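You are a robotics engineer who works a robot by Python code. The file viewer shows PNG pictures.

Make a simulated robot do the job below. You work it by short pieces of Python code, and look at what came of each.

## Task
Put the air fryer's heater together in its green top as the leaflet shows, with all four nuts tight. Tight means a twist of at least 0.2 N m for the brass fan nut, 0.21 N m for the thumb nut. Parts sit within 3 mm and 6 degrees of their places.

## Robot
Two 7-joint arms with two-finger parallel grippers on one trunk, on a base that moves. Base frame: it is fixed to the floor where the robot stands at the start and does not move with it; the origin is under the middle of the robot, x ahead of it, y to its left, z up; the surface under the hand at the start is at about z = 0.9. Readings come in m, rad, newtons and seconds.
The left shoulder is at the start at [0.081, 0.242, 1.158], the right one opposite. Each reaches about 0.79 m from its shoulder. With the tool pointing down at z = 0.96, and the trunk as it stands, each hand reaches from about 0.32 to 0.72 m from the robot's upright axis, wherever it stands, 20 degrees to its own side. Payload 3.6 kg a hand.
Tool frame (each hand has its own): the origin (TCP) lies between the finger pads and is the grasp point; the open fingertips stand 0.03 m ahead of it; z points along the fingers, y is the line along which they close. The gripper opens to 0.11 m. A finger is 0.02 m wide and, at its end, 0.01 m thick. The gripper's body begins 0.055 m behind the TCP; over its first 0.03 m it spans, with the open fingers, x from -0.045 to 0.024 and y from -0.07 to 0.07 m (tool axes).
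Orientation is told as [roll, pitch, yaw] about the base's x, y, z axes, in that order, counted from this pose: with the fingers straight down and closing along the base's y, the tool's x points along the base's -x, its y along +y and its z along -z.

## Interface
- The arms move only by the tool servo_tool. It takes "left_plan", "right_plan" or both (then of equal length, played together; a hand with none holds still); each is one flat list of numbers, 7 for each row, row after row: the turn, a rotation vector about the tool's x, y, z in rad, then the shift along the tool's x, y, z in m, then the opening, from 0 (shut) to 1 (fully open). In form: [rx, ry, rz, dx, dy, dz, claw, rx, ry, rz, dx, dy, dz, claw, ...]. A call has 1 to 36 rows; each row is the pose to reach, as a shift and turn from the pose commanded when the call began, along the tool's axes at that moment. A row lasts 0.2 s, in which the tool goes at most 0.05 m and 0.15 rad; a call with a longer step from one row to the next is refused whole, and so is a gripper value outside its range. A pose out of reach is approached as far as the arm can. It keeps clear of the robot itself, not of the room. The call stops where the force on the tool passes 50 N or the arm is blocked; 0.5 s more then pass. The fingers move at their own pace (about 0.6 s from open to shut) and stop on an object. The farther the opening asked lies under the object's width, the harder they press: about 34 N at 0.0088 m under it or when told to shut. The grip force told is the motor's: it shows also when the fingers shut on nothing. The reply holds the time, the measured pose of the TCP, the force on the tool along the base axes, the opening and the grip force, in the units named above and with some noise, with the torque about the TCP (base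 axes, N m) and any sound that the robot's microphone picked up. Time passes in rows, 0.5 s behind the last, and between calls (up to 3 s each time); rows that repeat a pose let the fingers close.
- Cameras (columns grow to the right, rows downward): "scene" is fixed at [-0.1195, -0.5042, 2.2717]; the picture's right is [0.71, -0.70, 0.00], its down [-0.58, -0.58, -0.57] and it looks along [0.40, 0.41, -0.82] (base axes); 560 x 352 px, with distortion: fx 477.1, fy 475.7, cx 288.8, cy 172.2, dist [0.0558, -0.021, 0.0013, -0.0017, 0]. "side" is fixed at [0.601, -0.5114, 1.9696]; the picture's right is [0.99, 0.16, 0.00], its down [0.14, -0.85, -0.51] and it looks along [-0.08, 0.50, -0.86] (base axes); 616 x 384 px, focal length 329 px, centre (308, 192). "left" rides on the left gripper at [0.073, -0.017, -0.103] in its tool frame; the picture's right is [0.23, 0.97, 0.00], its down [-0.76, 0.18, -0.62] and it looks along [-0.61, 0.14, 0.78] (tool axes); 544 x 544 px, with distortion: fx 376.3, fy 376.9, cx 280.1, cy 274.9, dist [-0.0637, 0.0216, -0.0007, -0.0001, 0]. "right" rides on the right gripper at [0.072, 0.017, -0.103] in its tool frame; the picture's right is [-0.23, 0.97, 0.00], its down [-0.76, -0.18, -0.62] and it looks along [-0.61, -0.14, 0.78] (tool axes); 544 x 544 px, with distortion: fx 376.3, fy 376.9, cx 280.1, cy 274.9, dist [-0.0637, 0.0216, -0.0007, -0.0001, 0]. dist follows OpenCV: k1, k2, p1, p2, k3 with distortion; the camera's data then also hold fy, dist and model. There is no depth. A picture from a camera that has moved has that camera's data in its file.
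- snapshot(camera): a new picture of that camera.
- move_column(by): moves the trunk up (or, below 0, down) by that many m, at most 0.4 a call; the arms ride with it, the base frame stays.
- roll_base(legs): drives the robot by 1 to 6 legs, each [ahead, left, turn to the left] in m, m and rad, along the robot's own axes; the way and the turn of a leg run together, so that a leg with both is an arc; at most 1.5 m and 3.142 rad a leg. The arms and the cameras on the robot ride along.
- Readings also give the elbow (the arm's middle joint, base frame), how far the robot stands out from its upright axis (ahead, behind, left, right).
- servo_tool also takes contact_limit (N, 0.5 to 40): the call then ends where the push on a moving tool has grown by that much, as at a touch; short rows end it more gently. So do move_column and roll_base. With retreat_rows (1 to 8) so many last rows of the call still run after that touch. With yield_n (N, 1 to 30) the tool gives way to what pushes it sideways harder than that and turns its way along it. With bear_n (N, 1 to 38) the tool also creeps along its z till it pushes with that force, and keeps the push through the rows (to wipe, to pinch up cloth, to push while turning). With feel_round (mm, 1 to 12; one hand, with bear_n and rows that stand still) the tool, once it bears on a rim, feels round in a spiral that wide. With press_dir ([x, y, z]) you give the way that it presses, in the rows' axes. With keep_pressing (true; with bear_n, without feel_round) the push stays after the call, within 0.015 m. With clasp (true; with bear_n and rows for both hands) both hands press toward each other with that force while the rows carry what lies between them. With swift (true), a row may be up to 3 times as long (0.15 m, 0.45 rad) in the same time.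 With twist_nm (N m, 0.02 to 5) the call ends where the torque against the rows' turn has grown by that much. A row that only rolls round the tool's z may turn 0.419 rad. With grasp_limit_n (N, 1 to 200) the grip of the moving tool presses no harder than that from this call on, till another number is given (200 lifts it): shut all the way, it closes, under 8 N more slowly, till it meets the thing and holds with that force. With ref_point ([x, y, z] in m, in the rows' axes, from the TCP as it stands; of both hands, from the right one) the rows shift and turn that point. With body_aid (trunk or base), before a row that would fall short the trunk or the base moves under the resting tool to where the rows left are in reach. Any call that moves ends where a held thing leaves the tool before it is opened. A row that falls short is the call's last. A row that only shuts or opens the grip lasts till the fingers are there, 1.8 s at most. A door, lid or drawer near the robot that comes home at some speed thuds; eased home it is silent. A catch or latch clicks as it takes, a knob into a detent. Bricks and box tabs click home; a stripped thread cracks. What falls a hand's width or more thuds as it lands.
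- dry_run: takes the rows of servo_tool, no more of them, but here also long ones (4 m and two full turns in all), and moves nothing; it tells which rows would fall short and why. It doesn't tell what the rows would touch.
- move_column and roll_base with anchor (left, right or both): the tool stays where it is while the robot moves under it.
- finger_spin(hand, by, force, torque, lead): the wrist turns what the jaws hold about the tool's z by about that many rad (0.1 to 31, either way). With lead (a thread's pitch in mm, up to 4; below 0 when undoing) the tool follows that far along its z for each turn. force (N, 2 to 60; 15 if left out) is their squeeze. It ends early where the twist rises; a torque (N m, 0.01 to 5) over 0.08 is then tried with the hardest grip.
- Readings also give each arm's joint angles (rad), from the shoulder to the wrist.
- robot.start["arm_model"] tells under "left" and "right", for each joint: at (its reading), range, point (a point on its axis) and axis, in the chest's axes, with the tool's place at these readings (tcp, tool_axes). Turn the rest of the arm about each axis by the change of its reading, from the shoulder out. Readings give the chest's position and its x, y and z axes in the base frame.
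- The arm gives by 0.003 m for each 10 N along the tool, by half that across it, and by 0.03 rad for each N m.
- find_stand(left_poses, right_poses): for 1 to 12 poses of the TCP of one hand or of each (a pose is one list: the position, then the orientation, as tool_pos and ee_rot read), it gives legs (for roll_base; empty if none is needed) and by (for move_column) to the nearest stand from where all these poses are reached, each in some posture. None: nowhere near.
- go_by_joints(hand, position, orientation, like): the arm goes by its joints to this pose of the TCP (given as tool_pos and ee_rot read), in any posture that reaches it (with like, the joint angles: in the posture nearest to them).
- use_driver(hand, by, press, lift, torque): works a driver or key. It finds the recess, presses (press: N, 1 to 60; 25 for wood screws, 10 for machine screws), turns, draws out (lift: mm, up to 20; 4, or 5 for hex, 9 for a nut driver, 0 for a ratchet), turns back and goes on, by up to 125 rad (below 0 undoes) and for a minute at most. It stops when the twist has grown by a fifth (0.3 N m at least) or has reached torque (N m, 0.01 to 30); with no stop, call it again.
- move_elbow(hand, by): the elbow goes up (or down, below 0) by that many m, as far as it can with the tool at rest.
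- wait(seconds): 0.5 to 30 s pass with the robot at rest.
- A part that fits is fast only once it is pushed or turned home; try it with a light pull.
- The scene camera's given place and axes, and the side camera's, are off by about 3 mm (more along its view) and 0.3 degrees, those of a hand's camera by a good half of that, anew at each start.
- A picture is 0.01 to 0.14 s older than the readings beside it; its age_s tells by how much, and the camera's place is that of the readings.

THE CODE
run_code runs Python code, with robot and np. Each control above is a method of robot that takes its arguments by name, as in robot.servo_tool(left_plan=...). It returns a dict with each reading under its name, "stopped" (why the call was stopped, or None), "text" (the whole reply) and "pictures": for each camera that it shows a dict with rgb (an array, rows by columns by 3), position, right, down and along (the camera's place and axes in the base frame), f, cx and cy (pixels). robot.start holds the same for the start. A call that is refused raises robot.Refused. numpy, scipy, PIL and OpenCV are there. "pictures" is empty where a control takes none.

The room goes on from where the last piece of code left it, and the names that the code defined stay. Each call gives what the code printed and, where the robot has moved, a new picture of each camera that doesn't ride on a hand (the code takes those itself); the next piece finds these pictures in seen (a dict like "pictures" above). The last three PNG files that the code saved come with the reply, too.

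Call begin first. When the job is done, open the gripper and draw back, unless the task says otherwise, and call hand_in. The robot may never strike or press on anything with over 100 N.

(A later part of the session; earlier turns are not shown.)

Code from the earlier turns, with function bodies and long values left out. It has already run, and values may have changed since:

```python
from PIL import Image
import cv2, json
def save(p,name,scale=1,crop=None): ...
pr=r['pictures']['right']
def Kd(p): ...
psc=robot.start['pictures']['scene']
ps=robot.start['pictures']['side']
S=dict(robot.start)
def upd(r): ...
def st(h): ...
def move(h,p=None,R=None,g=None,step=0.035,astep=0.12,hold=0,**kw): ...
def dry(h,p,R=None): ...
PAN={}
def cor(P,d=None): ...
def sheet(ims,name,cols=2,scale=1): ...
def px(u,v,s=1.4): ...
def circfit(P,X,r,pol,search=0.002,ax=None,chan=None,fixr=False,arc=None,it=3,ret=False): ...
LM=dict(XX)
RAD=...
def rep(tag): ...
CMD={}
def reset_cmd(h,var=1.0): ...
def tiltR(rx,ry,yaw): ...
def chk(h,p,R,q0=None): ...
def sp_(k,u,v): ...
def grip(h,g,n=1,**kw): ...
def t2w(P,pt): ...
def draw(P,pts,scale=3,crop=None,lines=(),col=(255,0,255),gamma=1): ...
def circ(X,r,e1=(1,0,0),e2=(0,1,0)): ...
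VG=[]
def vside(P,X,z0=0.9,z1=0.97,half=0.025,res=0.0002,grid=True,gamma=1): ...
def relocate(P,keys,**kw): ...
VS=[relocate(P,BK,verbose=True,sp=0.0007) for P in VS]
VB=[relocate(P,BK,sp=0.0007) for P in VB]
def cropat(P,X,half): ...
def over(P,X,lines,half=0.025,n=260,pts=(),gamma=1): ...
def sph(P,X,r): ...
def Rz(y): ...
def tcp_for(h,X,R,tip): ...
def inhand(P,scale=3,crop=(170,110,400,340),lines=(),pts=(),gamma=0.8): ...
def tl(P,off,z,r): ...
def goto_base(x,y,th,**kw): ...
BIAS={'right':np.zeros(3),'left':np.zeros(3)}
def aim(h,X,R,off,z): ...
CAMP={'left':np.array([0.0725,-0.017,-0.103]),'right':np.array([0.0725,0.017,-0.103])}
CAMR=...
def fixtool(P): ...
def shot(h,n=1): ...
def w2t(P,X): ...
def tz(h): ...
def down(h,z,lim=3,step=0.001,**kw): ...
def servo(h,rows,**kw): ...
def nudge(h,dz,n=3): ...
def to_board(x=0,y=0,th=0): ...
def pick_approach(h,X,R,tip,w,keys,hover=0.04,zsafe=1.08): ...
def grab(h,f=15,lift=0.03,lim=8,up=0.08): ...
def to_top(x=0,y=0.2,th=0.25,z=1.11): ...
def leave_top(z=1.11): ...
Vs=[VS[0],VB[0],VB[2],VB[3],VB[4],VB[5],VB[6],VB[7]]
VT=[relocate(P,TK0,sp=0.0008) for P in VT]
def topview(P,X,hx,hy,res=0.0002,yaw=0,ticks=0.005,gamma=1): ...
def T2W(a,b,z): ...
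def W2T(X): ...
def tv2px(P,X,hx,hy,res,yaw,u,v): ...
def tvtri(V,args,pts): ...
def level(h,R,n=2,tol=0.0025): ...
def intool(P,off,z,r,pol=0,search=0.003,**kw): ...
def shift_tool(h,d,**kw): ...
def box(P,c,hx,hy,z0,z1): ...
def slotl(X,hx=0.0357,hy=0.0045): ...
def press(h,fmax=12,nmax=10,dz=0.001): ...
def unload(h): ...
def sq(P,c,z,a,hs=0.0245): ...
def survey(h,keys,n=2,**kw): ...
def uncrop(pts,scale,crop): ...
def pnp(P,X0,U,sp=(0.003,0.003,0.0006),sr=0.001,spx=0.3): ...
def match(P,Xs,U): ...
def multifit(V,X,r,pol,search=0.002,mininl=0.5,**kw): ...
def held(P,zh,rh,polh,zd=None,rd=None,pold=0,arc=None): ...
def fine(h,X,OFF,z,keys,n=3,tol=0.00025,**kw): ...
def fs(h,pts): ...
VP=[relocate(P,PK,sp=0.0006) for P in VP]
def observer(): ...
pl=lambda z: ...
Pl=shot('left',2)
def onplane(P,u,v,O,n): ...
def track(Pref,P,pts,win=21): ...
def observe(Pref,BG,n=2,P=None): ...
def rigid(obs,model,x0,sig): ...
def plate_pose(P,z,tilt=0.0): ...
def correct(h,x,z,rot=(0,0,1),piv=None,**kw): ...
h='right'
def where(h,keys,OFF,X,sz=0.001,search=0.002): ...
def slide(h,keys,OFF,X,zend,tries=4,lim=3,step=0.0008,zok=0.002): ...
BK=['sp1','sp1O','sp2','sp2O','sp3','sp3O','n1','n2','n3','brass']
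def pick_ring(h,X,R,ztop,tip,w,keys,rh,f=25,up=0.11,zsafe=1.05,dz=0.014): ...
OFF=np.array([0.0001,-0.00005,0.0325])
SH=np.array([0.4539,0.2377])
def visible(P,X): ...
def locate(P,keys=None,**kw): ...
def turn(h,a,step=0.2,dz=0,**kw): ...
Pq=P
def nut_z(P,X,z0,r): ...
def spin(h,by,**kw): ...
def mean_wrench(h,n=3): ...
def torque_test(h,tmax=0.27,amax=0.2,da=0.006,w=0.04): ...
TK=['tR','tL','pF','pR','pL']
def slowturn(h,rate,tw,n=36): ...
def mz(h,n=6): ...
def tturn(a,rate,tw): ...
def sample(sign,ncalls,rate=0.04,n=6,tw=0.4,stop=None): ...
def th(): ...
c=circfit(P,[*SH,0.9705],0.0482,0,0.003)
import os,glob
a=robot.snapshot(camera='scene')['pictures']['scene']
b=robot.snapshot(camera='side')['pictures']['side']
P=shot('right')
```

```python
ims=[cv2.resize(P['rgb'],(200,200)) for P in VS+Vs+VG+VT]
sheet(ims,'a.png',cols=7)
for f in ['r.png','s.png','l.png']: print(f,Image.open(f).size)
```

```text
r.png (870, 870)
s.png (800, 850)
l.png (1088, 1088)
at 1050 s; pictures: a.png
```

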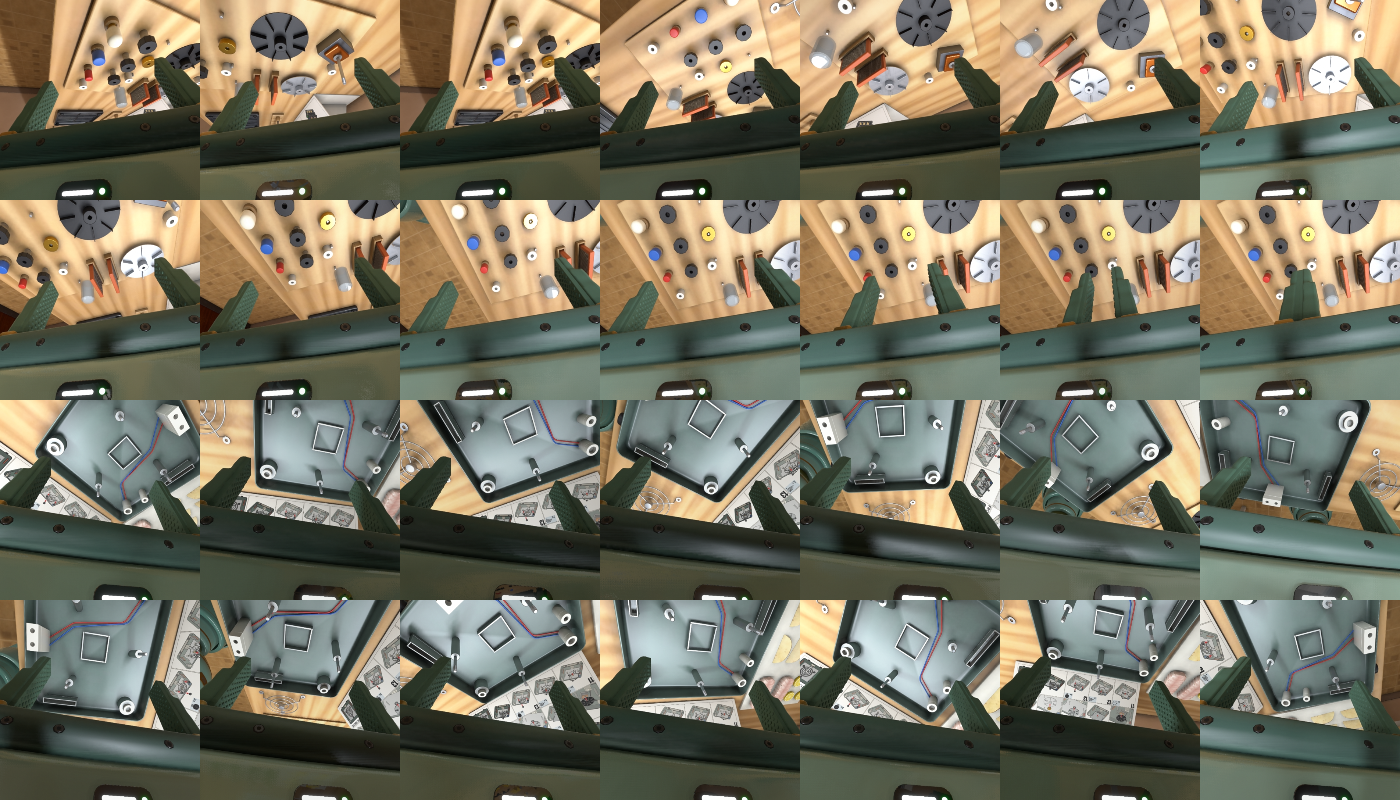

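```python
ims=[cv2.resize(P['rgb'],(200,200)) for P in [pr,ps,psc,Pl,Pq]+VP+VB]
sheet(ims,'a.png',cols=7)
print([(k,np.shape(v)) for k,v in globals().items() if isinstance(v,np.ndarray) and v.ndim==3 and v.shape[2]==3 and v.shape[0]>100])
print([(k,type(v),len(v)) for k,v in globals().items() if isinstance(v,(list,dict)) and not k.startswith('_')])
```

```text
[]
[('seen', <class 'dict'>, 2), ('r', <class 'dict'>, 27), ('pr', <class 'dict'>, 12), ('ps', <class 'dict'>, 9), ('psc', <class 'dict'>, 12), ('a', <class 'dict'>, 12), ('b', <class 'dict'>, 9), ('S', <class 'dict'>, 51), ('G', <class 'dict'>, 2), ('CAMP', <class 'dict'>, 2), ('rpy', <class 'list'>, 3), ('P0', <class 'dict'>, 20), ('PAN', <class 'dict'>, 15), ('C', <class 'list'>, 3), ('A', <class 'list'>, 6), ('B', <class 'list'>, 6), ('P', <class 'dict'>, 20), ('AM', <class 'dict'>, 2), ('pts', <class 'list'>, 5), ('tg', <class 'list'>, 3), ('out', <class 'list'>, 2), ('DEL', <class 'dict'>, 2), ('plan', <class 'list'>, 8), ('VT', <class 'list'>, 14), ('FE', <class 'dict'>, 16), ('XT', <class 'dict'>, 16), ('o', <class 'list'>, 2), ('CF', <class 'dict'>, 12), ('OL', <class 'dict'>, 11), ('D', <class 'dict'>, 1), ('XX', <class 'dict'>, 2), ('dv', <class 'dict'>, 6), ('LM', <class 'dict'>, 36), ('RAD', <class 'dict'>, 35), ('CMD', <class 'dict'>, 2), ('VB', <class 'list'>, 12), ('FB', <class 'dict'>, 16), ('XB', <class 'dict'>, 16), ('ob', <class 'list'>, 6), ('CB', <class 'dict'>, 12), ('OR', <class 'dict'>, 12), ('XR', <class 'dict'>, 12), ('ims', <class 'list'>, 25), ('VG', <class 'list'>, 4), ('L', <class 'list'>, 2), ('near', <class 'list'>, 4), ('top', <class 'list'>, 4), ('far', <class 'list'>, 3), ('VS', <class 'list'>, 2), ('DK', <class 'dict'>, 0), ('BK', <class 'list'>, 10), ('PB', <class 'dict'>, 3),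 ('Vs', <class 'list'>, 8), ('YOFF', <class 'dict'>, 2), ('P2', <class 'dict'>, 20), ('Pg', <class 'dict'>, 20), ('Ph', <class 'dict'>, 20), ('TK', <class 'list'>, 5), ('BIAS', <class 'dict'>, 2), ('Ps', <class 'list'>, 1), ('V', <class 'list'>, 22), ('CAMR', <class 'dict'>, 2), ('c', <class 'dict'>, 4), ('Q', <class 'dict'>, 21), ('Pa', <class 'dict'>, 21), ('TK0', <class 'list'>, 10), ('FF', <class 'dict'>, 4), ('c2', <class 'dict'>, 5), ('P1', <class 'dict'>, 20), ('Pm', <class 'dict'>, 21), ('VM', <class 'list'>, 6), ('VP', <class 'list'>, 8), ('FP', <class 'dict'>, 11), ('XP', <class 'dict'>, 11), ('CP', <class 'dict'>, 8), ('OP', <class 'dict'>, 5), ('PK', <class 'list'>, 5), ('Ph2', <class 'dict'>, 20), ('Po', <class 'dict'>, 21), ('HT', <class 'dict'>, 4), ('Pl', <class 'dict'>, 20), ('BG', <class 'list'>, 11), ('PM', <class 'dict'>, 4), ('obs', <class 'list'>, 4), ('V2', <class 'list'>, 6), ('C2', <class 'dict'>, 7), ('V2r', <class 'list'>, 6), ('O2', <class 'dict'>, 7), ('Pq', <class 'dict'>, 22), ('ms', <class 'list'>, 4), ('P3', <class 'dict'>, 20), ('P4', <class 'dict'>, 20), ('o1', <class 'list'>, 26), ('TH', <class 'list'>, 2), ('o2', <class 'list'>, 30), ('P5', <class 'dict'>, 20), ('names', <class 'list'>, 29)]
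at 1050 s; pictures: a.png
```

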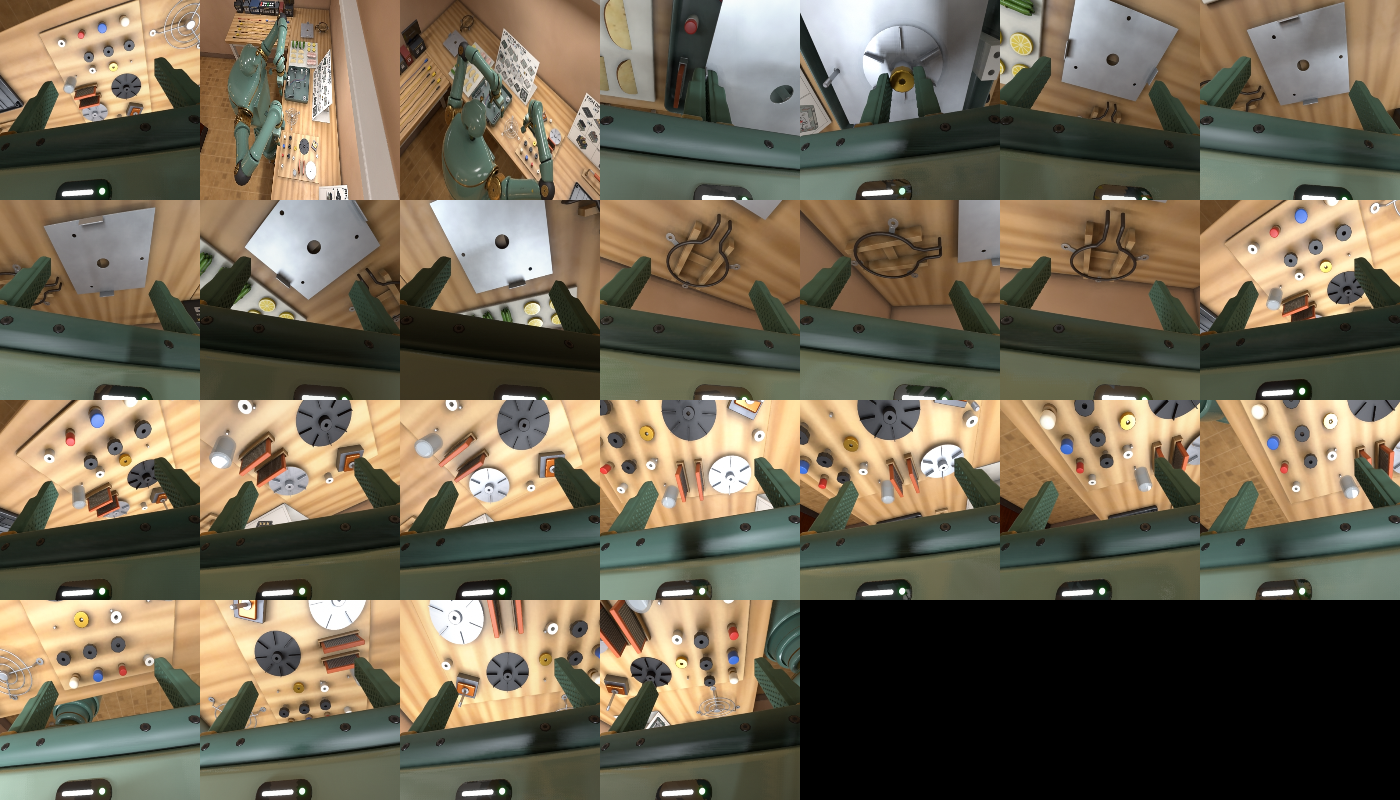

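```python
print({k:(type(v), getattr(v,'shape',None) or (list(v.keys()) if isinstance(v,dict) else len(v))) for k,v in PAN.items()})
```

```text
{(0, 0): (<class 'numpy.ndarray'>, (686, 658, 3)), (0, 1): (<class 'numpy.ndarray'>, (686, 658, 3)), (0, 2): (<class 'numpy.ndarray'>, (686, 658, 3)), (0, 3): (<class 'numpy.ndarray'>, (686, 658, 3)), (0, 4): (<class 'numpy.ndarray'>, (686, 658, 3)), (1, 4): (<class 'numpy.ndarray'>, (686, 658, 3)), (1, 3): (<class 'numpy.ndarray'>, (686, 658, 3)), (1, 2): (<class 'numpy.ndarray'>, (686, 658, 3)), (1, 1): (<class 'numpy.ndarray'>, (686, 658, 3)), (1, 0): (<class 'numpy.ndarray'>, (686, 658, 3)), (2, 0): (<class 'numpy.ndarray'>, (686, 658, 3)), (2, 1): (<class 'numpy.ndarray'>, (686, 658, 3)), (2, 2): (<class 'numpy.ndarray'>, (686, 658, 3)), (2, 3): (<class 'numpy.ndarray'>, (686, 658, 3)), (2, 4): (<class 'numpy.ndarray'>, (686, 658, 3))}
at 1050 s; pictures: none, as the robot has not moved
```

```python
sheet([PAN[k] for k in [(1,4),(2,0),(2,1),(2,2)]],'a.png',cols=2)
sheet([PAN[k] for k in [(2,3),(2,4)]],'b.png',cols=2)
```

```text
at 1050 s; pictures: a.png, b.png
```

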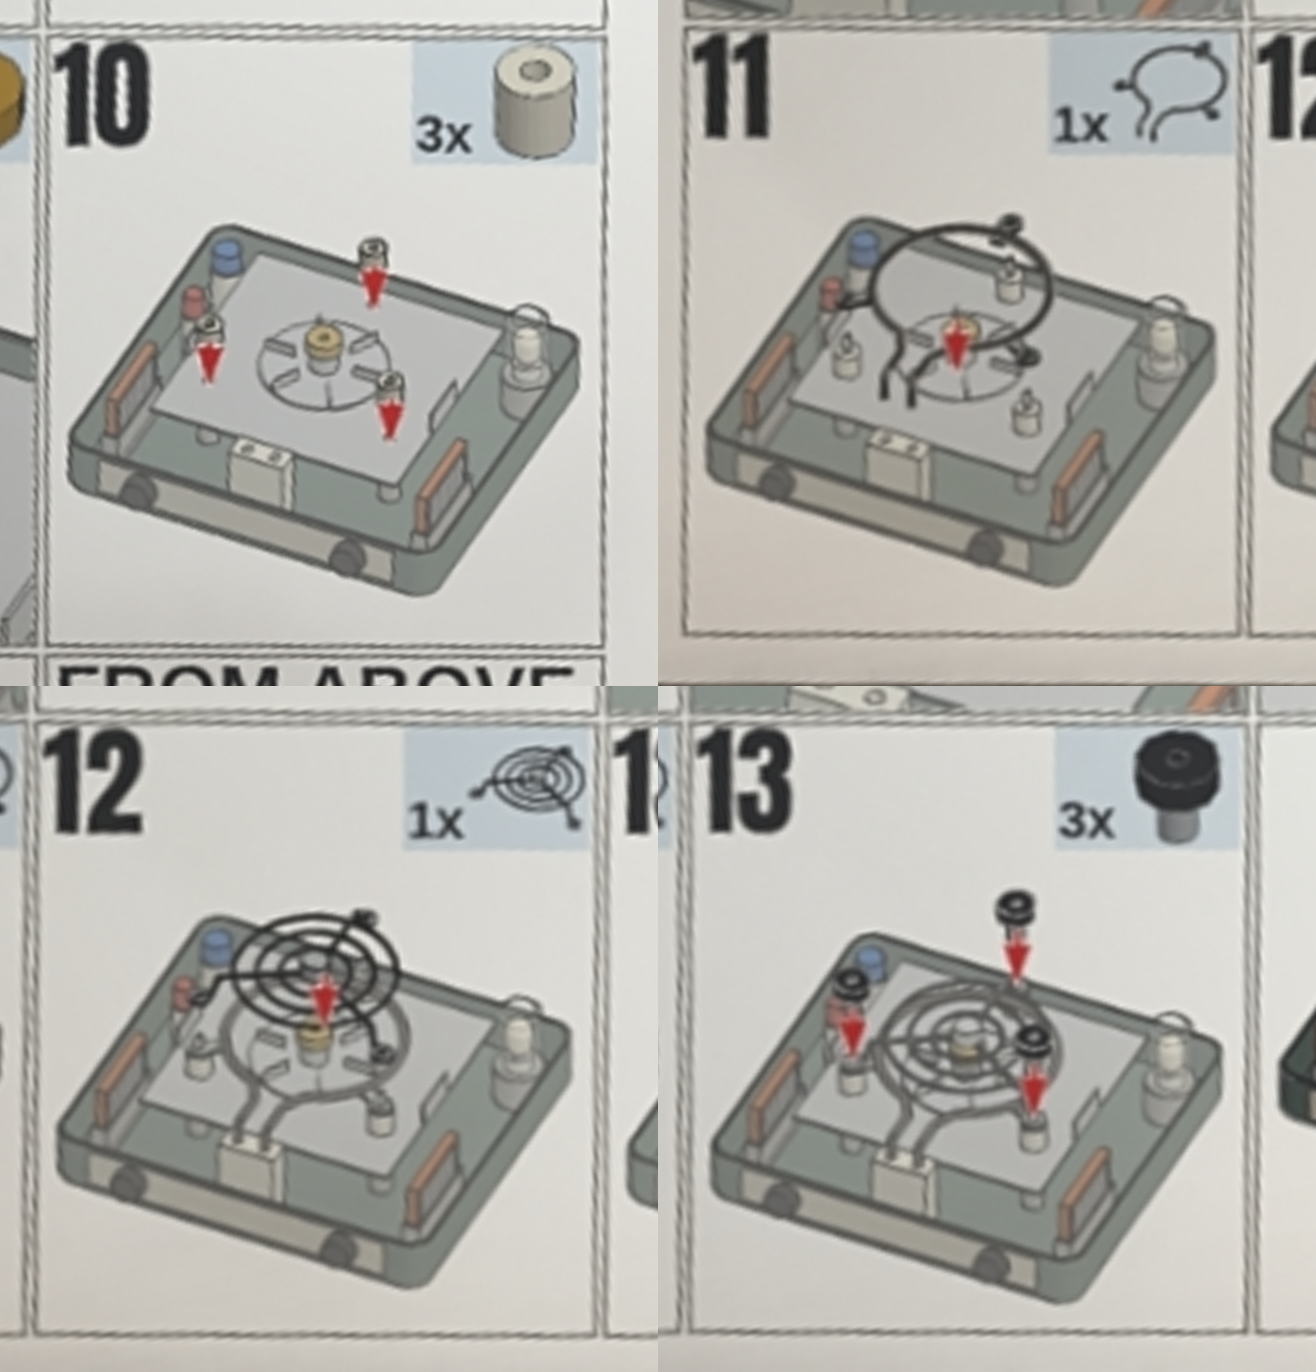

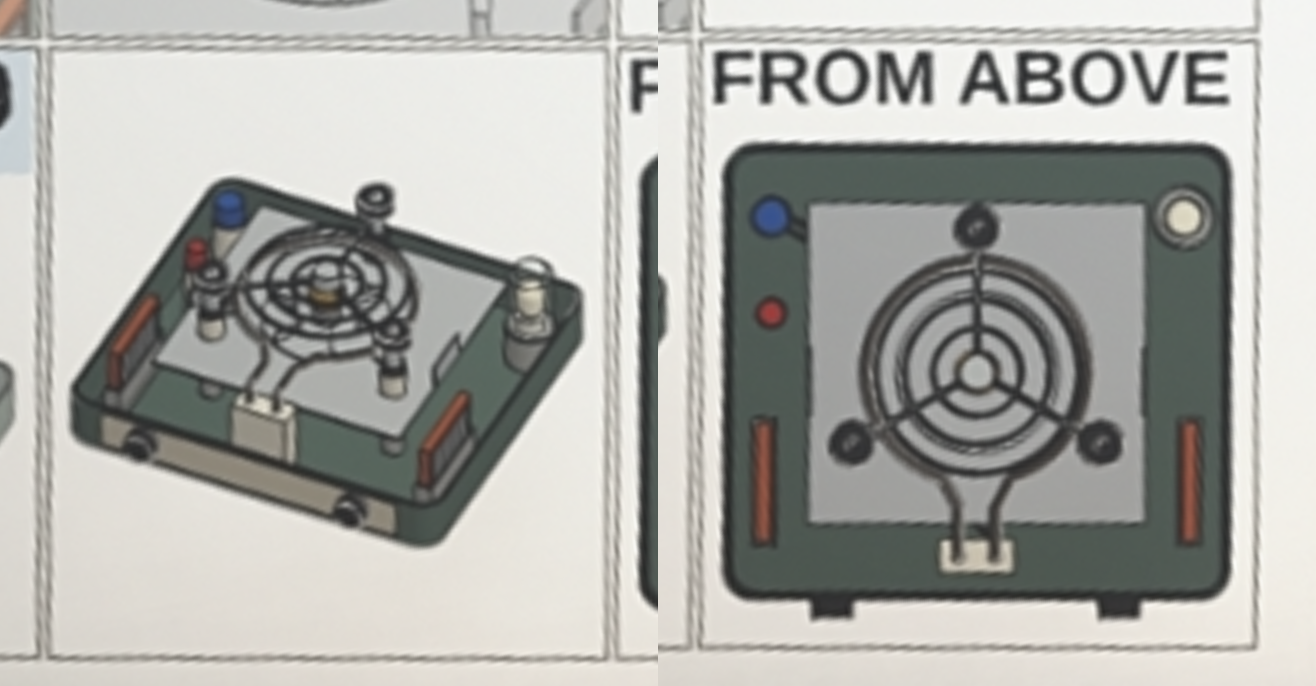

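```python
h='right'; V3=[]
for p,yaw in [((0.455,0.235,1.10),-1.5),((0.47,0.27,1.10),-1.2),((0.48,0.24,1.10),-0.5),((0.47,0.22,1.10),0.1),((0.45,0.22,1.10),-2.2)]:
    move(h,p,Rz(yaw),g=0.7)
    P=relocate(shot(h,2),TK,search=0.002,sp=np.array([0.003,0.003,0.0006]),verbose=True); print(np.round(P.get('off',np.zeros(6))*1000,2)); V3.append(P)
sheet([P['rgb'][:400] for P in V3],'a.png',cols=3)
```

```text
['tR', 'tL', 'pF', 'pR', 'pL'] [ 0.11 -0.04  0.02 -0.07  0.01  0.07  0.04  0.03 -0.13  0.01]
[-0.29  0.04 -0.01  0.33 -0.85  0.07]
['tR', 'tL', 'pL'] [ 0.08  0.11  0.03  0.02 -0.08 -0.09]
[-0.73 -0.02  0.41 -0.26 -0.1   1.24]
['pF', 'pR'] [ 0.06 -0.06 -0.05  0.08]
[-0.26 -0.47  0.72 -0.29  0.35  0.79]
['pF', 'pR'] [ 0.11 -0.04 -0.08  0.04]
[-0.69 -1.11  0.57 -0.18  0.22  1.07]
['pR', 'pL'] [ 0.04  0.04 -0.04 -0.01]
[-0.51 -0.34  0.92 -0.    0.1   0.07]
at 1059 s; pictures: scene, side, a.png
```

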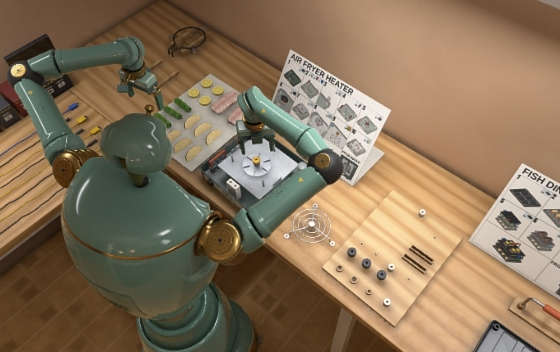

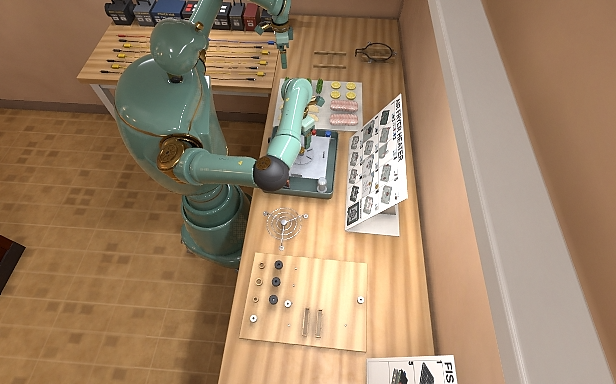

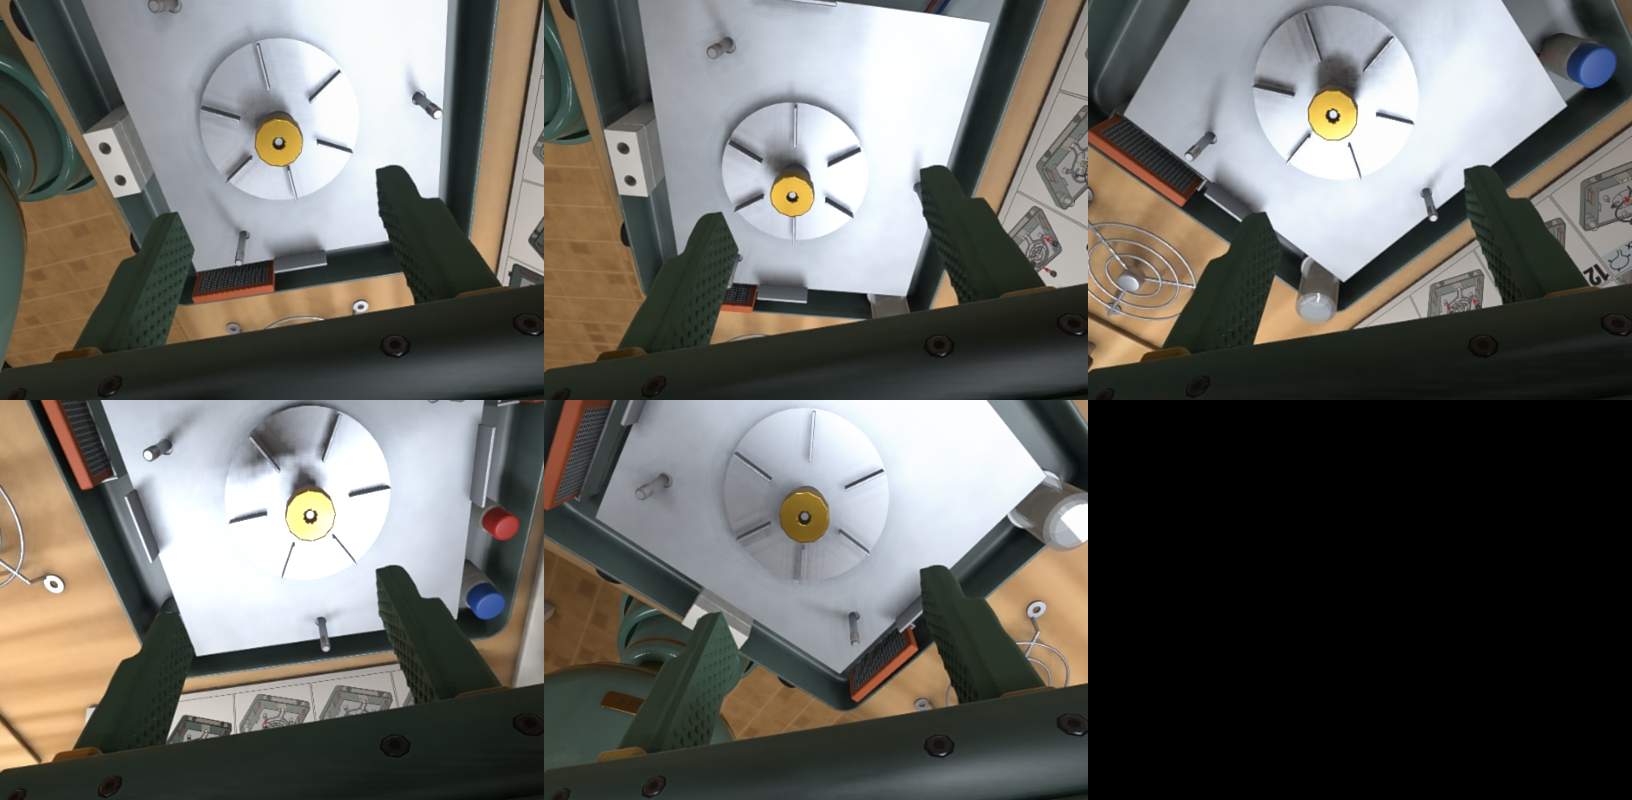

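```python
for r_,pol,s in [(0.0035,1,0.001),(0.0125,0,0.002)]:
    for P in V3:
        c=circfit(P,[0.4539,0.2377,0.997],r_,pol,s); print(None if c is None else (np.round(c['X'],5),round(c['r']*1000,2),round(c['inl'],2)))
Xb,rb=multifit(V3,[0.4539,0.2377,0.997],0.0035,1,0.001,mininl=0.4)
Xo,ro=multifit(V3,[0.4539,0.2377,0.997],0.0125,0,0.002,mininl=0.3)
ims=[over(P,Xb,[circ(Xb,rb),circ(Xo,ro)],0.02) for P in V3]
ims+=[vside(P,LM[k],0.955,1.007,0.026) for P,k in [(V3[0],'pF'),(V3[0],'pR'),(V3[2],'pR'),(V3[2],'pF'),(V3[3],'pF')]]
sheet(ims,'a.png',cols=5)
```

```text
(array([0.4543, 0.2373, 0.997 ]), 3.66, 0.93)
(array([0.4542, 0.2375, 0.997 ]), 3.73, 0.81)
(array([0.4543, 0.2373, 0.997 ]), 3.77, 0.71)
(array([0.4544, 0.2373, 0.997 ]), 3.82, 0.79)
(array([0.454 , 0.2372, 0.997 ]), 3.52, 0.96)
(array([0.4542, 0.2369, 0.997 ]), 13.24, 0.74)
(array([0.4539, 0.2369, 0.997 ]), 13.26, 0.71)
(array([0.4545, 0.2369, 0.997 ]), 13.12, 0.74)
(array([0.4549, 0.2374, 0.997 ]), 13.0, 0.71)
(array([0.4538, 0.2371, 0.997 ]), 13.31, 0.74)
[0.4542 0.2373 0.9972] r [3.65 3.71 3.77 3.81 3.53] [0.07, 0.24, 0.06, 0.15, 0.17]
[0.4542 0.2374 0.9985] r [13.13 13.16 13.04 12.9  13.21] [0.01, 0.37, 0.15, 0.21, 0.07]
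at 1059 s; pictures: a.png
```

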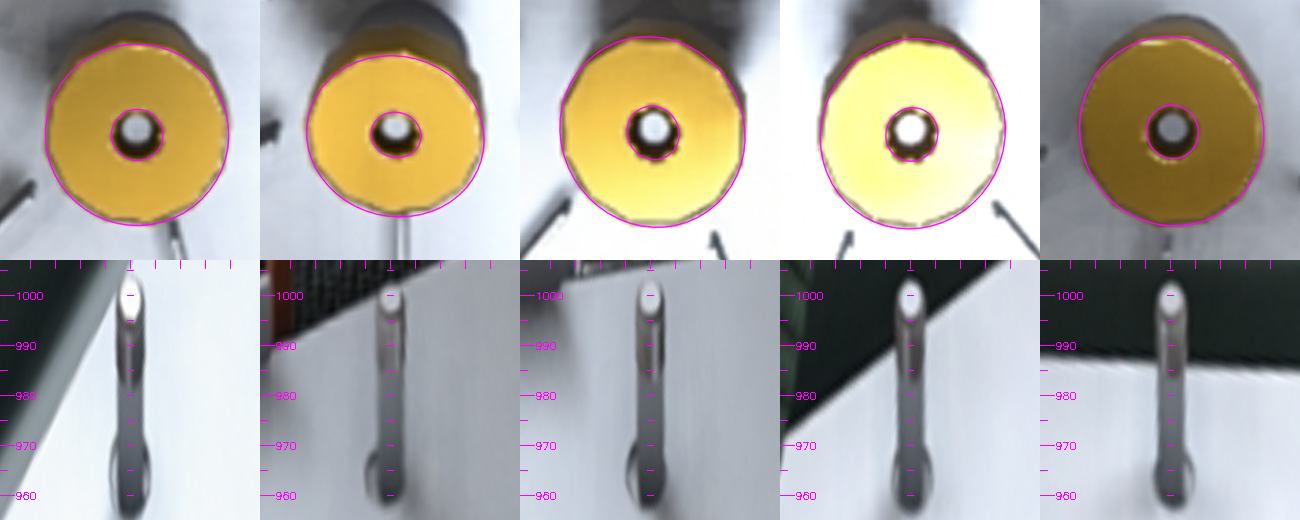

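```python
LM['bn']=Xb.copy(); RAD['bn']=(0.0037,1); TK=['tR','tL','pF','pR','pL','bn']
BK=[k for k in BK if k!='brass']
move(h,[0.455,0.2,1.11],Rz(-1.5))
print(S['right_joint angles'],S['robot x, y, heading'])
for k in ['sp1','sp2','sp3','n1','n3']:
    for yaw in (-1.5,-0.7):
        print(k,yaw,dry(h,[*LM[k][:2],1.05],Rz(yaw))[:300].replace('\n',' | '))
print(robot.start['arm_model']['right'])
```

```text
[2.147, 0.616, -1.721, 1.916, -1.808, 1.876, -0.679] [0.0037, 0.1977, 0.291]
sp1 -1.5 every row is in reach
sp1 -0.7 every row is in reach
sp2 -1.5 every row is in reach
sp2 -0.7 every row is in reach
sp3 -1.5 right hand would fall short: row 11 (row 11: the arm is stretched; short by 0.044 m and 0.0 rad; no clear posture reaches the last pose from here; it does with the base 0.071 m ahead and -0.071 to the left; it does with the tool turned by [0.035, -0.524, 0.0] rad about the base axes; with body_aid t
sp3 -0.7 right hand would fall short: row 10, 11 (row 10: joint 7 at its end (1 is at the shoulder); short by 0.009 m and 0.017 rad; no clear posture reaches the last pose from here; it does with the base 0.071 m ahead and -0.071 to the left; it does with the tool turned by [0.035, -0.524, 0.0] rad about the
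n1 -1.5 every row is in reach
n1 -0.7 every row is in reach
n3 -1.5 every row is in reach
n3 -0.7 every row is in reach
{'at': [2.39424, 0.91124, -1.60954, 1.89159, -1.9429, 2.41047, -2.99865], 'range': [[-1.15192, 2.96706], [-0.40143, 2.56563], [-2.56563, 2.56563], [0.03491, 2.51327], [-2.86234, 2.86234], [-2.86234, 2.86234], [-3.00197, 3.00197]], 'point': [[0.0194, -0.1736, 0.0002], [0.0194, -0.2416, 0.0002], [0.0583, -0.3156, 0.0423], [0.1657, -0.4703, 0.1567], [0.2197, -0.41, 0.2095], [0.299, -0.2474, 0.2846], [0.3084, -0.2474, 0.2304]], 'axis': [[0.0, -1.0, 0.0001], [0.7339, -0.0001, -0.6793], [0.4163, -0.7902, 0.4498], [-0.7126, 0.0238, 0.7012], [0.4048, 0.8303, 0.3831], [-0.0356, 0.857, -0.5141], [0.172, -0.0002, -0.9851]], 'slides': [False, False, False, False, False, False, False], 'tcp': [0.3317, -0.2474, 0.0974], 'tool_axes': [[-0.9851, -0.0002, -0.172], [-0.0001, 1.0, -0.0002], [0.172, -0.0002, -0.9851]]}
at 1061 s; pictures: scene, side
```

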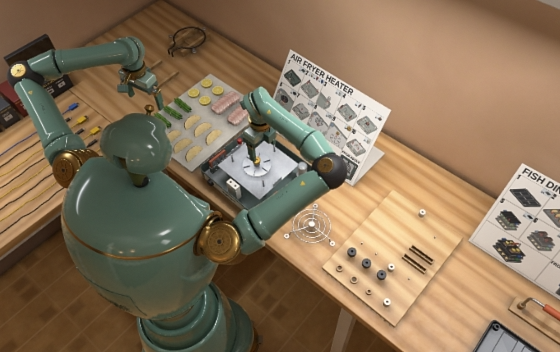

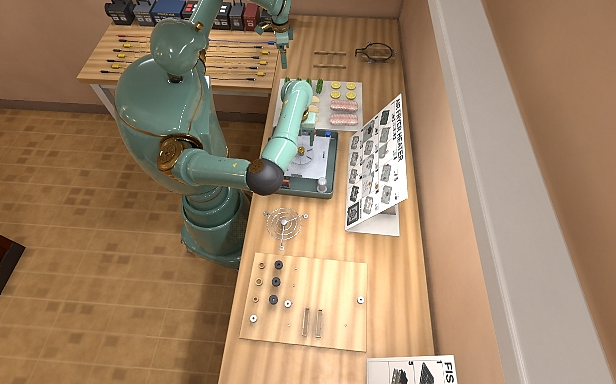

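```python
R=Rz(-1.5); X=LM['sp1']
move(h,[0.45,-0.1,1.11],R,g=0.036/0.11)
move(h,[X[0],X[1],1.04],R); st(h); print(S['right_joint angles'],S['right_elbow'] if 'right_elbow' in S else [k for k in S if 'elbow' in k])
print(dry(h,[X[0],X[1],0.947],R))
BIAS[h]=np.zeros(3)
Ps=survey(h,BK,1,verbose=True,search=0.005)
save(Ps[0],'a.png',1.4)
```

```text
right p [ 0.4123 -0.3619  1.0394] rpy [-0.003  0.005 -1.503] F [0.2, -0.2, 0.0] M [0.01, -0.02, 0.01] w 0.0358 gf 0.0 stop None
[2.061, 1.991, -1.609, 1.674, -2.569, 2.37, -2.564] [0.136, -0.3238, 1.1503]
every row is in reach
['sp1', 'sp1O'] [ 0.06 -0.01 -0.06  0.02]
true-cmd [[1.26, -0.33, -0.2]]
at 1065 s; pictures: scene, side, a.png
```

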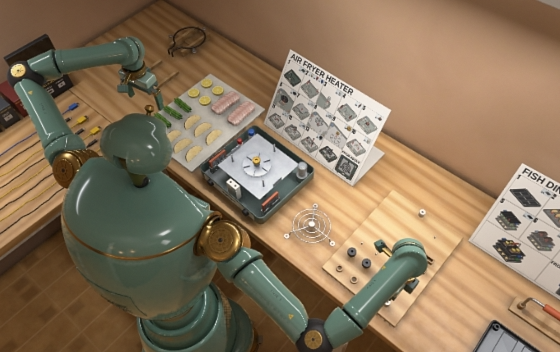

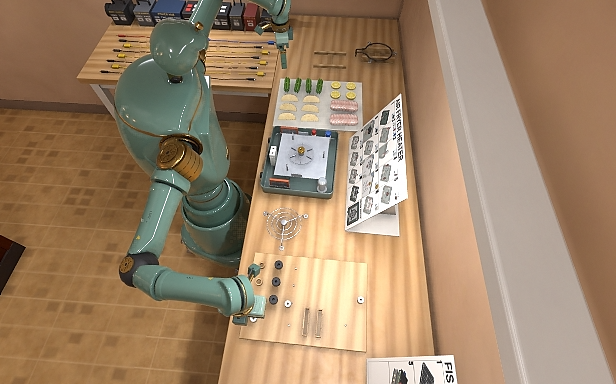

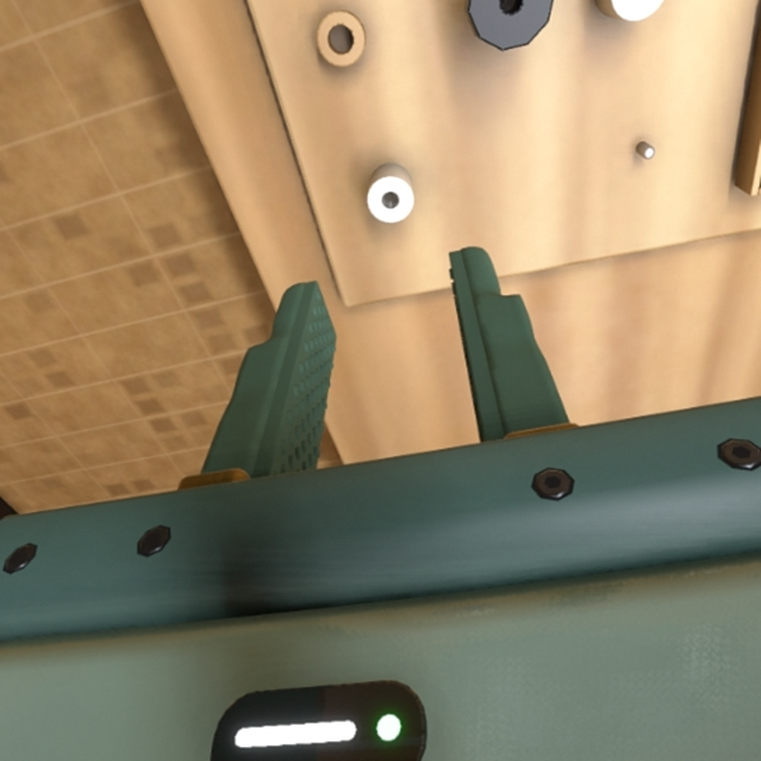

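```python
P1,Pg,Ph,c=pick_ring(h,X,R,0.931,0.916,0.032,BK,0.00335,f=20,up=0.12)
OFF=c['t'].copy(); print(OFF)
sheet([inhand(P,lines=[circ(t2w(P,OFF),0.00335),circ(t2w(P,OFF),0.0096)]) for P in(P1,Pg,Ph)],'a.png',cols=3,scale=0.7)
```

```text
rpy [0.0, -0.002, -1.5]
['sp1', 'sp1O'] [-0.05 -0.03  0.05  0.03]
true-cmd [[1.73, -0.06, 0.13]]
above [ 0.5864  0.3251 33.    ] 1.0
right p [ 0.4106 -0.3595  0.9478] rpy [ 0.    -0.002 -1.502] F [-0.1, 0.2, -0.7] M [0.0, -0.01, 0.0] w 0.032 gf 0.1 stop None
down [-1.023   0.1936 15.    ] 1.0
right p [ 0.4105 -0.3601  0.946 ] rpy [-0.002 -0.002 -1.502] F [-0.3, 0.0, -0.1] M [0.03, 0.0, -0.01] w 0.0176 gf 19.8 stop None
right p [ 0.4117 -0.3598  0.9718] rpy [-0.002 -0.002 -1.502] F [0.1, 0.2, 0.2] M [-0.05, 0.0, 0.0] w 0.0176 gf 19.7 stop None
held [-0.9263 -0.0432 15.    ] 3.537405304067129 1.0
held [-0.9714 -0.0275 15.    ] 3.5243744383006805 1.0
[-0.001 -0.     0.015]
at 1074 s; pictures: scene, side, a.png
```

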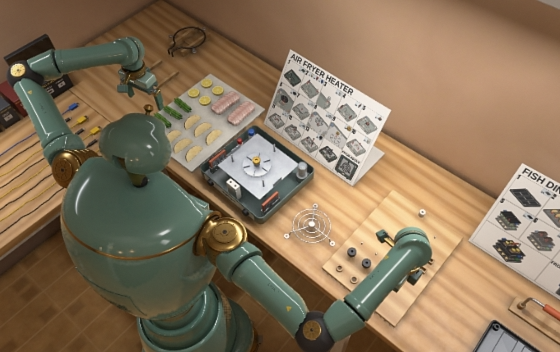

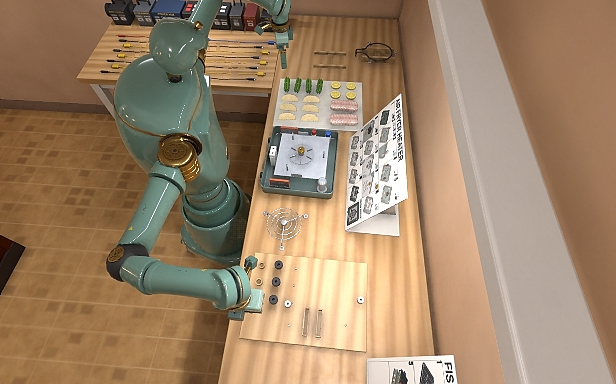

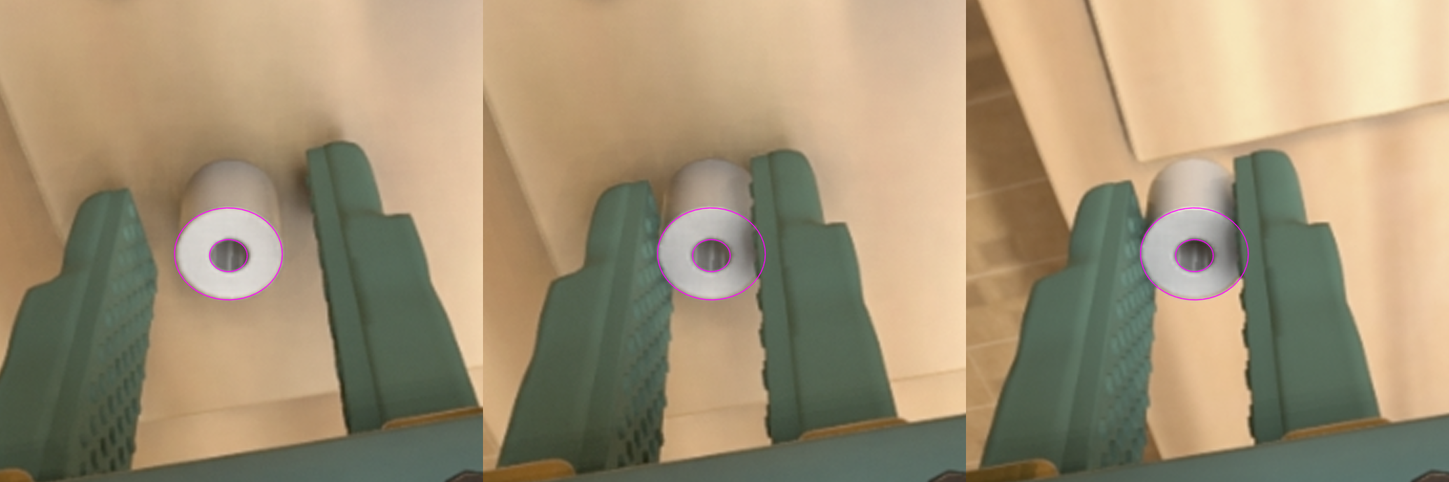

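```python
def fake(h,p,R):
    P=dict(V3[0] if h=='right' else VP[5]); P['hand']=h; P['R0']=R@CAMR[h]; P['pos0']=np.array(p)+R@CAMP[h]; return cor(fixtool(P))
for k in ['pR','pL','pF']:
    for yaw in (0.5,0,-0.5,-1,-1.5,-2,-2.5,-3):
        P=fake(h,[*LM[k][:2],1.04],Rz(yaw)); print(k,yaw,[j for j in TK if j!=k and visible(P,LM[j])])
OFF[2]=0.0155; OFF=intool(Ph,(0,0),0.0155,0.0035,1,0.002)['t']; print(OFF*1000)
X=LM['pR']; R=Rz(-0.8)
move(h,[0.43,-0.15,1.11]); BIAS[h]=np.zeros(3)
move(h,aim(h,X,R,OFF,1.11),R); move(h,aim(h,X,R,OFF,1.068),R); level(h,R)
P=fine(h,X,OFF,1.068,TK,search=0.002,verbose=True)
save(draw(P,[LM[k] for k in TK],2,(0,0,544,400),[circ(t2w(P,OFF),0.0035)]),'a.png')
```

```text
pR 0.5 ['tR', 'tL', 'bn']
pR 0 ['bn']
pR -0.5 ['bn']
pR -1 ['bn']
pR -1.5 ['tR']
pR -2 ['tR', 'tL']
pR -2.5 ['tR', 'tL', 'bn']
pR -3 ['tR', 'tL', 'bn']
pL 0.5 ['bn']
pL 0 ['tR', 'tL', 'bn']
pL -0.5 ['tR', 'tL']
pL -1 ['tR', 'tL']
pL -1.5 ['tR', 'tL']
pL -2 ['tL', 'bn']
pL -2.5 ['tL', 'bn']
pL -3 ['tR', 'tL', 'bn']
pF 0.5 []
pF 0 []
pF -0.5 ['bn']
pF -1 ['bn']
pF -1.5 ['bn']
pF -2 ['tL', 'bn']
pF -2.5 ['pL']
pF -3 []
[-1.2659 -0.1026 15.5   ]
rpy [0.0, -0.002, -0.803]
['pR', 'bn'] [ 0.08  0.06 -0.08 -0.06]
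err mm [0.67 0.54 0.02]
['pR', 'bn'] [ 0.1   0.07 -0.09 -0.08]
err mm [ 0.55 -0.35  0.65]
['pR', 'bn'] [ 0.05  0.06 -0.04 -0.06]
err mm [-0.51 -0.45  0.04]
['pR', 'bn'] [ 0.07  0.13 -0.06 -0.11]
err mm [-0.11  0.24 -0.03]
at 1082 s; pictures: scene, side, a.png
```

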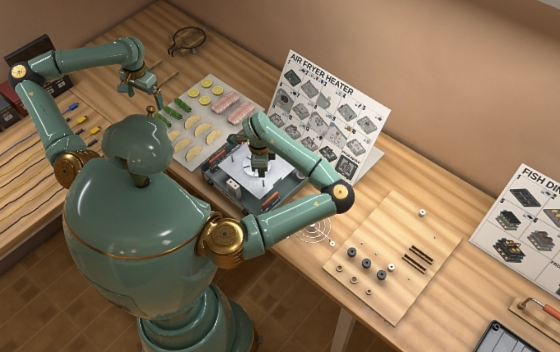

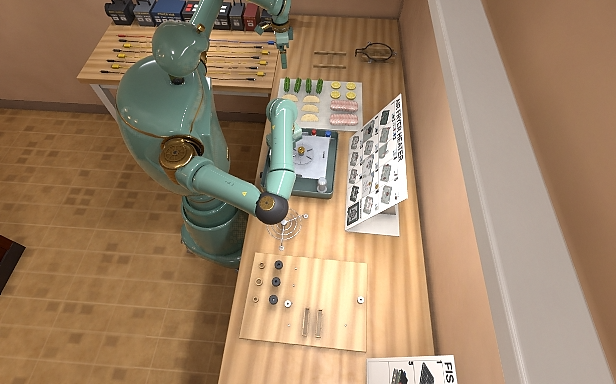

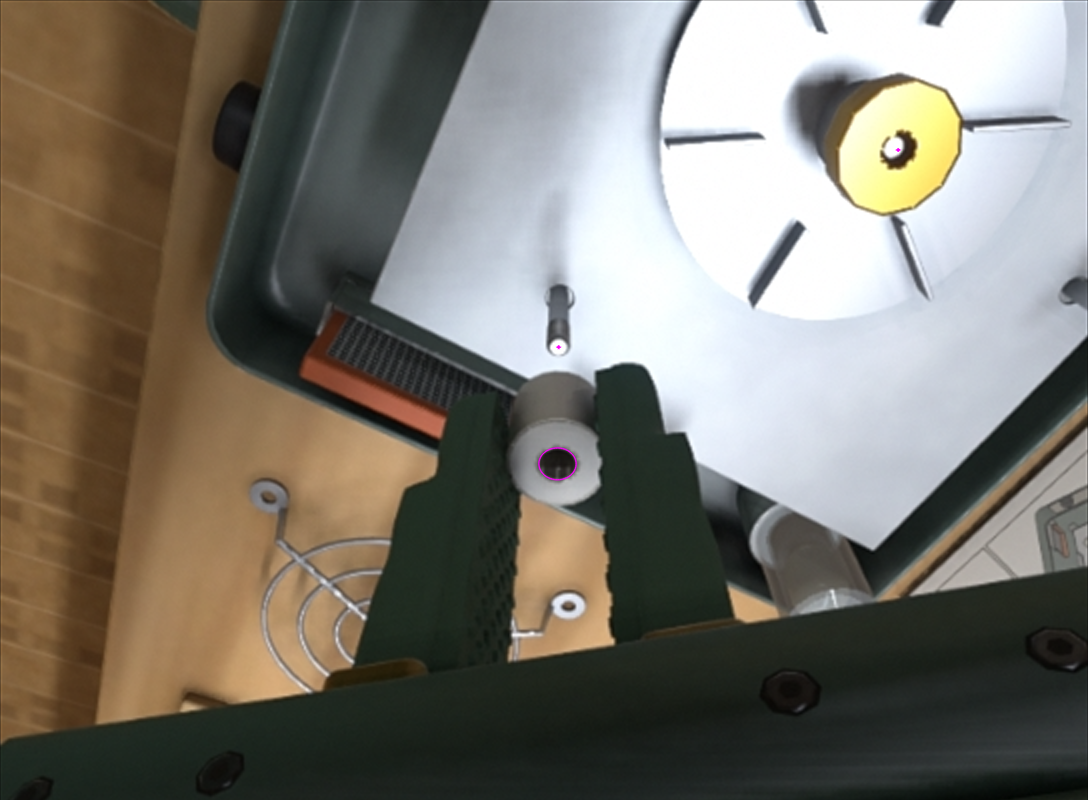

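```python
ks=['bn','tR','tL']
move(h,aim(h,X,R,OFF,1.039),R,step=0.006)
P=fine(h,X,OFF,1.039,ks,search=0.002,n=2,tol=0.0004)
P2=slide(h,ks,OFF,X,0.9985,tries=3,lim=3)
sheet([inhand(Q,lines=[circ(t2w(Q,OFF),0.0035)]) for Q in(P,P2)],'a.png',cols=2)
```

```text
err mm [ 0.63  0.32 -0.13]
err mm [-0.1  -0.28  0.01]
   tcp [0.4132 0.1634 1.0131] err [-0.61  0.46] F [0.2, 0.0, 0.1] M [-0.03, 0.04, 0.01] [0.002, -0.003, -0.796]
no landmarks
   tcp [0.414  0.1641 0.9993] err [0.15 1.09] F [0.8, 0.1, 0.6] M [-0.01, -0.01, -0.04] [0.0, -0.003, -0.796]
down
at 1096 s; pictures: scene, side, a.png
```

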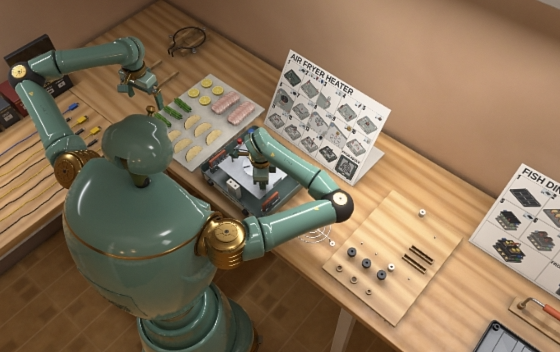

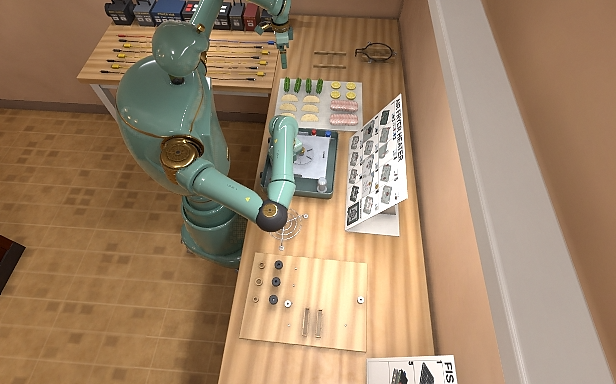

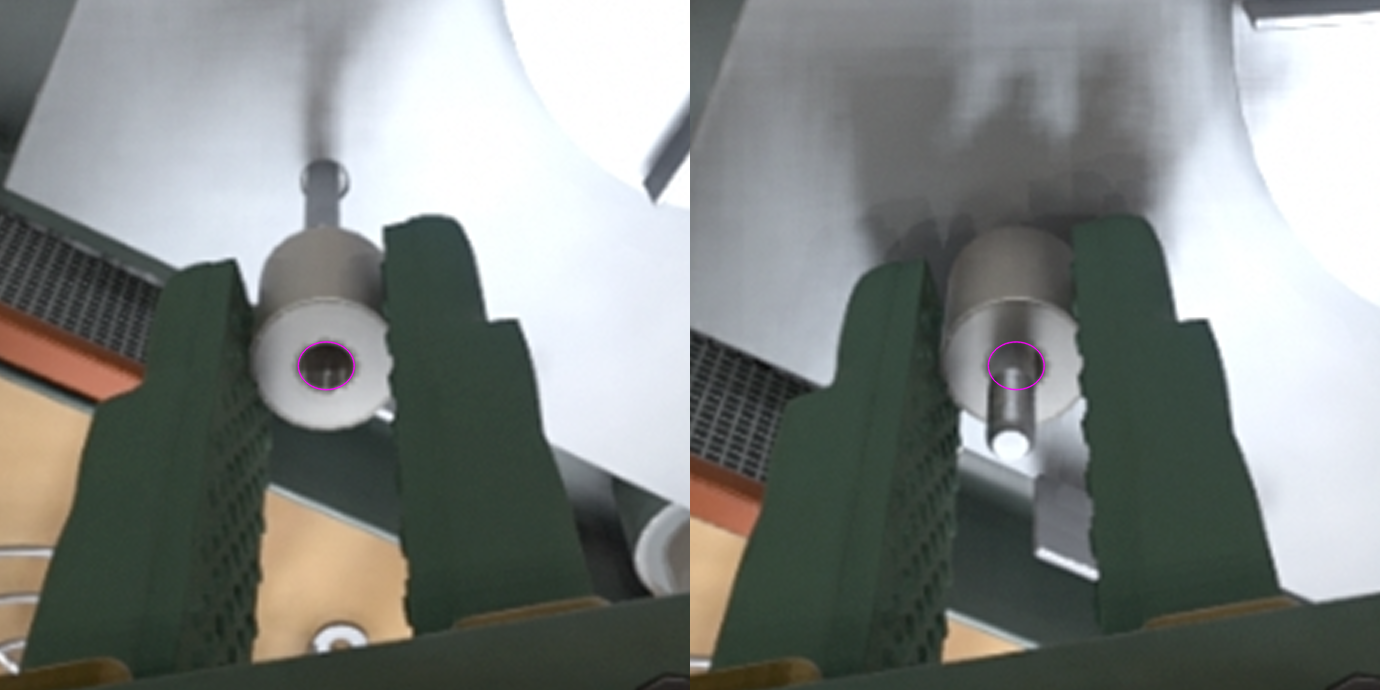

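```python
r=down(h,0.9965,lim=3,step=0.0006)
grip(h,0.03/0.11,2); move(h,CMD[h][0]+[0,0,0.045],step=0.01,contact_limit=5); move(h,CMD[h][0]+[0,0,0.03])
Pa=relocate(shot(h),TK,search=0.002,verbose=True)
move(h,[*CMD[h][0][:2],1.11]); X=LM['sp2']; R=Rz(-2.48)
move(h,[0.47,-0.1,1.11],Rz(-1.8),g=0.032/0.11); move(h,[X[0],X[1],1.03],R); BK=[k for k in BK if k not in('sp1','sp1O')]
BIAS[h]=np.zeros(3); Ps=survey(h,BK,1,verbose=True,search=0.005); print(S['right_joint angles'])
sheet([draw(Pa,[],1.5,(0,0,544,400)),draw(Ps[0],[],1.5,(0,0,544,400))],'a.png')
save(topview(Ps[0],[X[0],X[1],0.918],0.05,0.06),'b.png')
```

```text
STOPPED: stopped in row 4 (right hand): the force on the tool changed by as much as was asked; the commanded pose now lies on the row's line, as far along as the tool got
z true 0.9994 F [-1.8, 0.5, 1.3] M [-0.01, 0.0, 0.0] w 0.0176
['pR', 'bn'] [ 0.08  0.13 -0.07 -0.11]
['sp2', 'sp2O', 'n1', 'n2'] [ 0.01  0.07  0.01  0.05 -0.05 -0.09  0.03 -0.02]
true-cmd [[2.3, 0.83, 0.68]]
[1.696, 1.712, -1.426, 1.564, -2.278, 2.086, -1.225]
at 1107 s; pictures: scene, side, a.png, b.png
```

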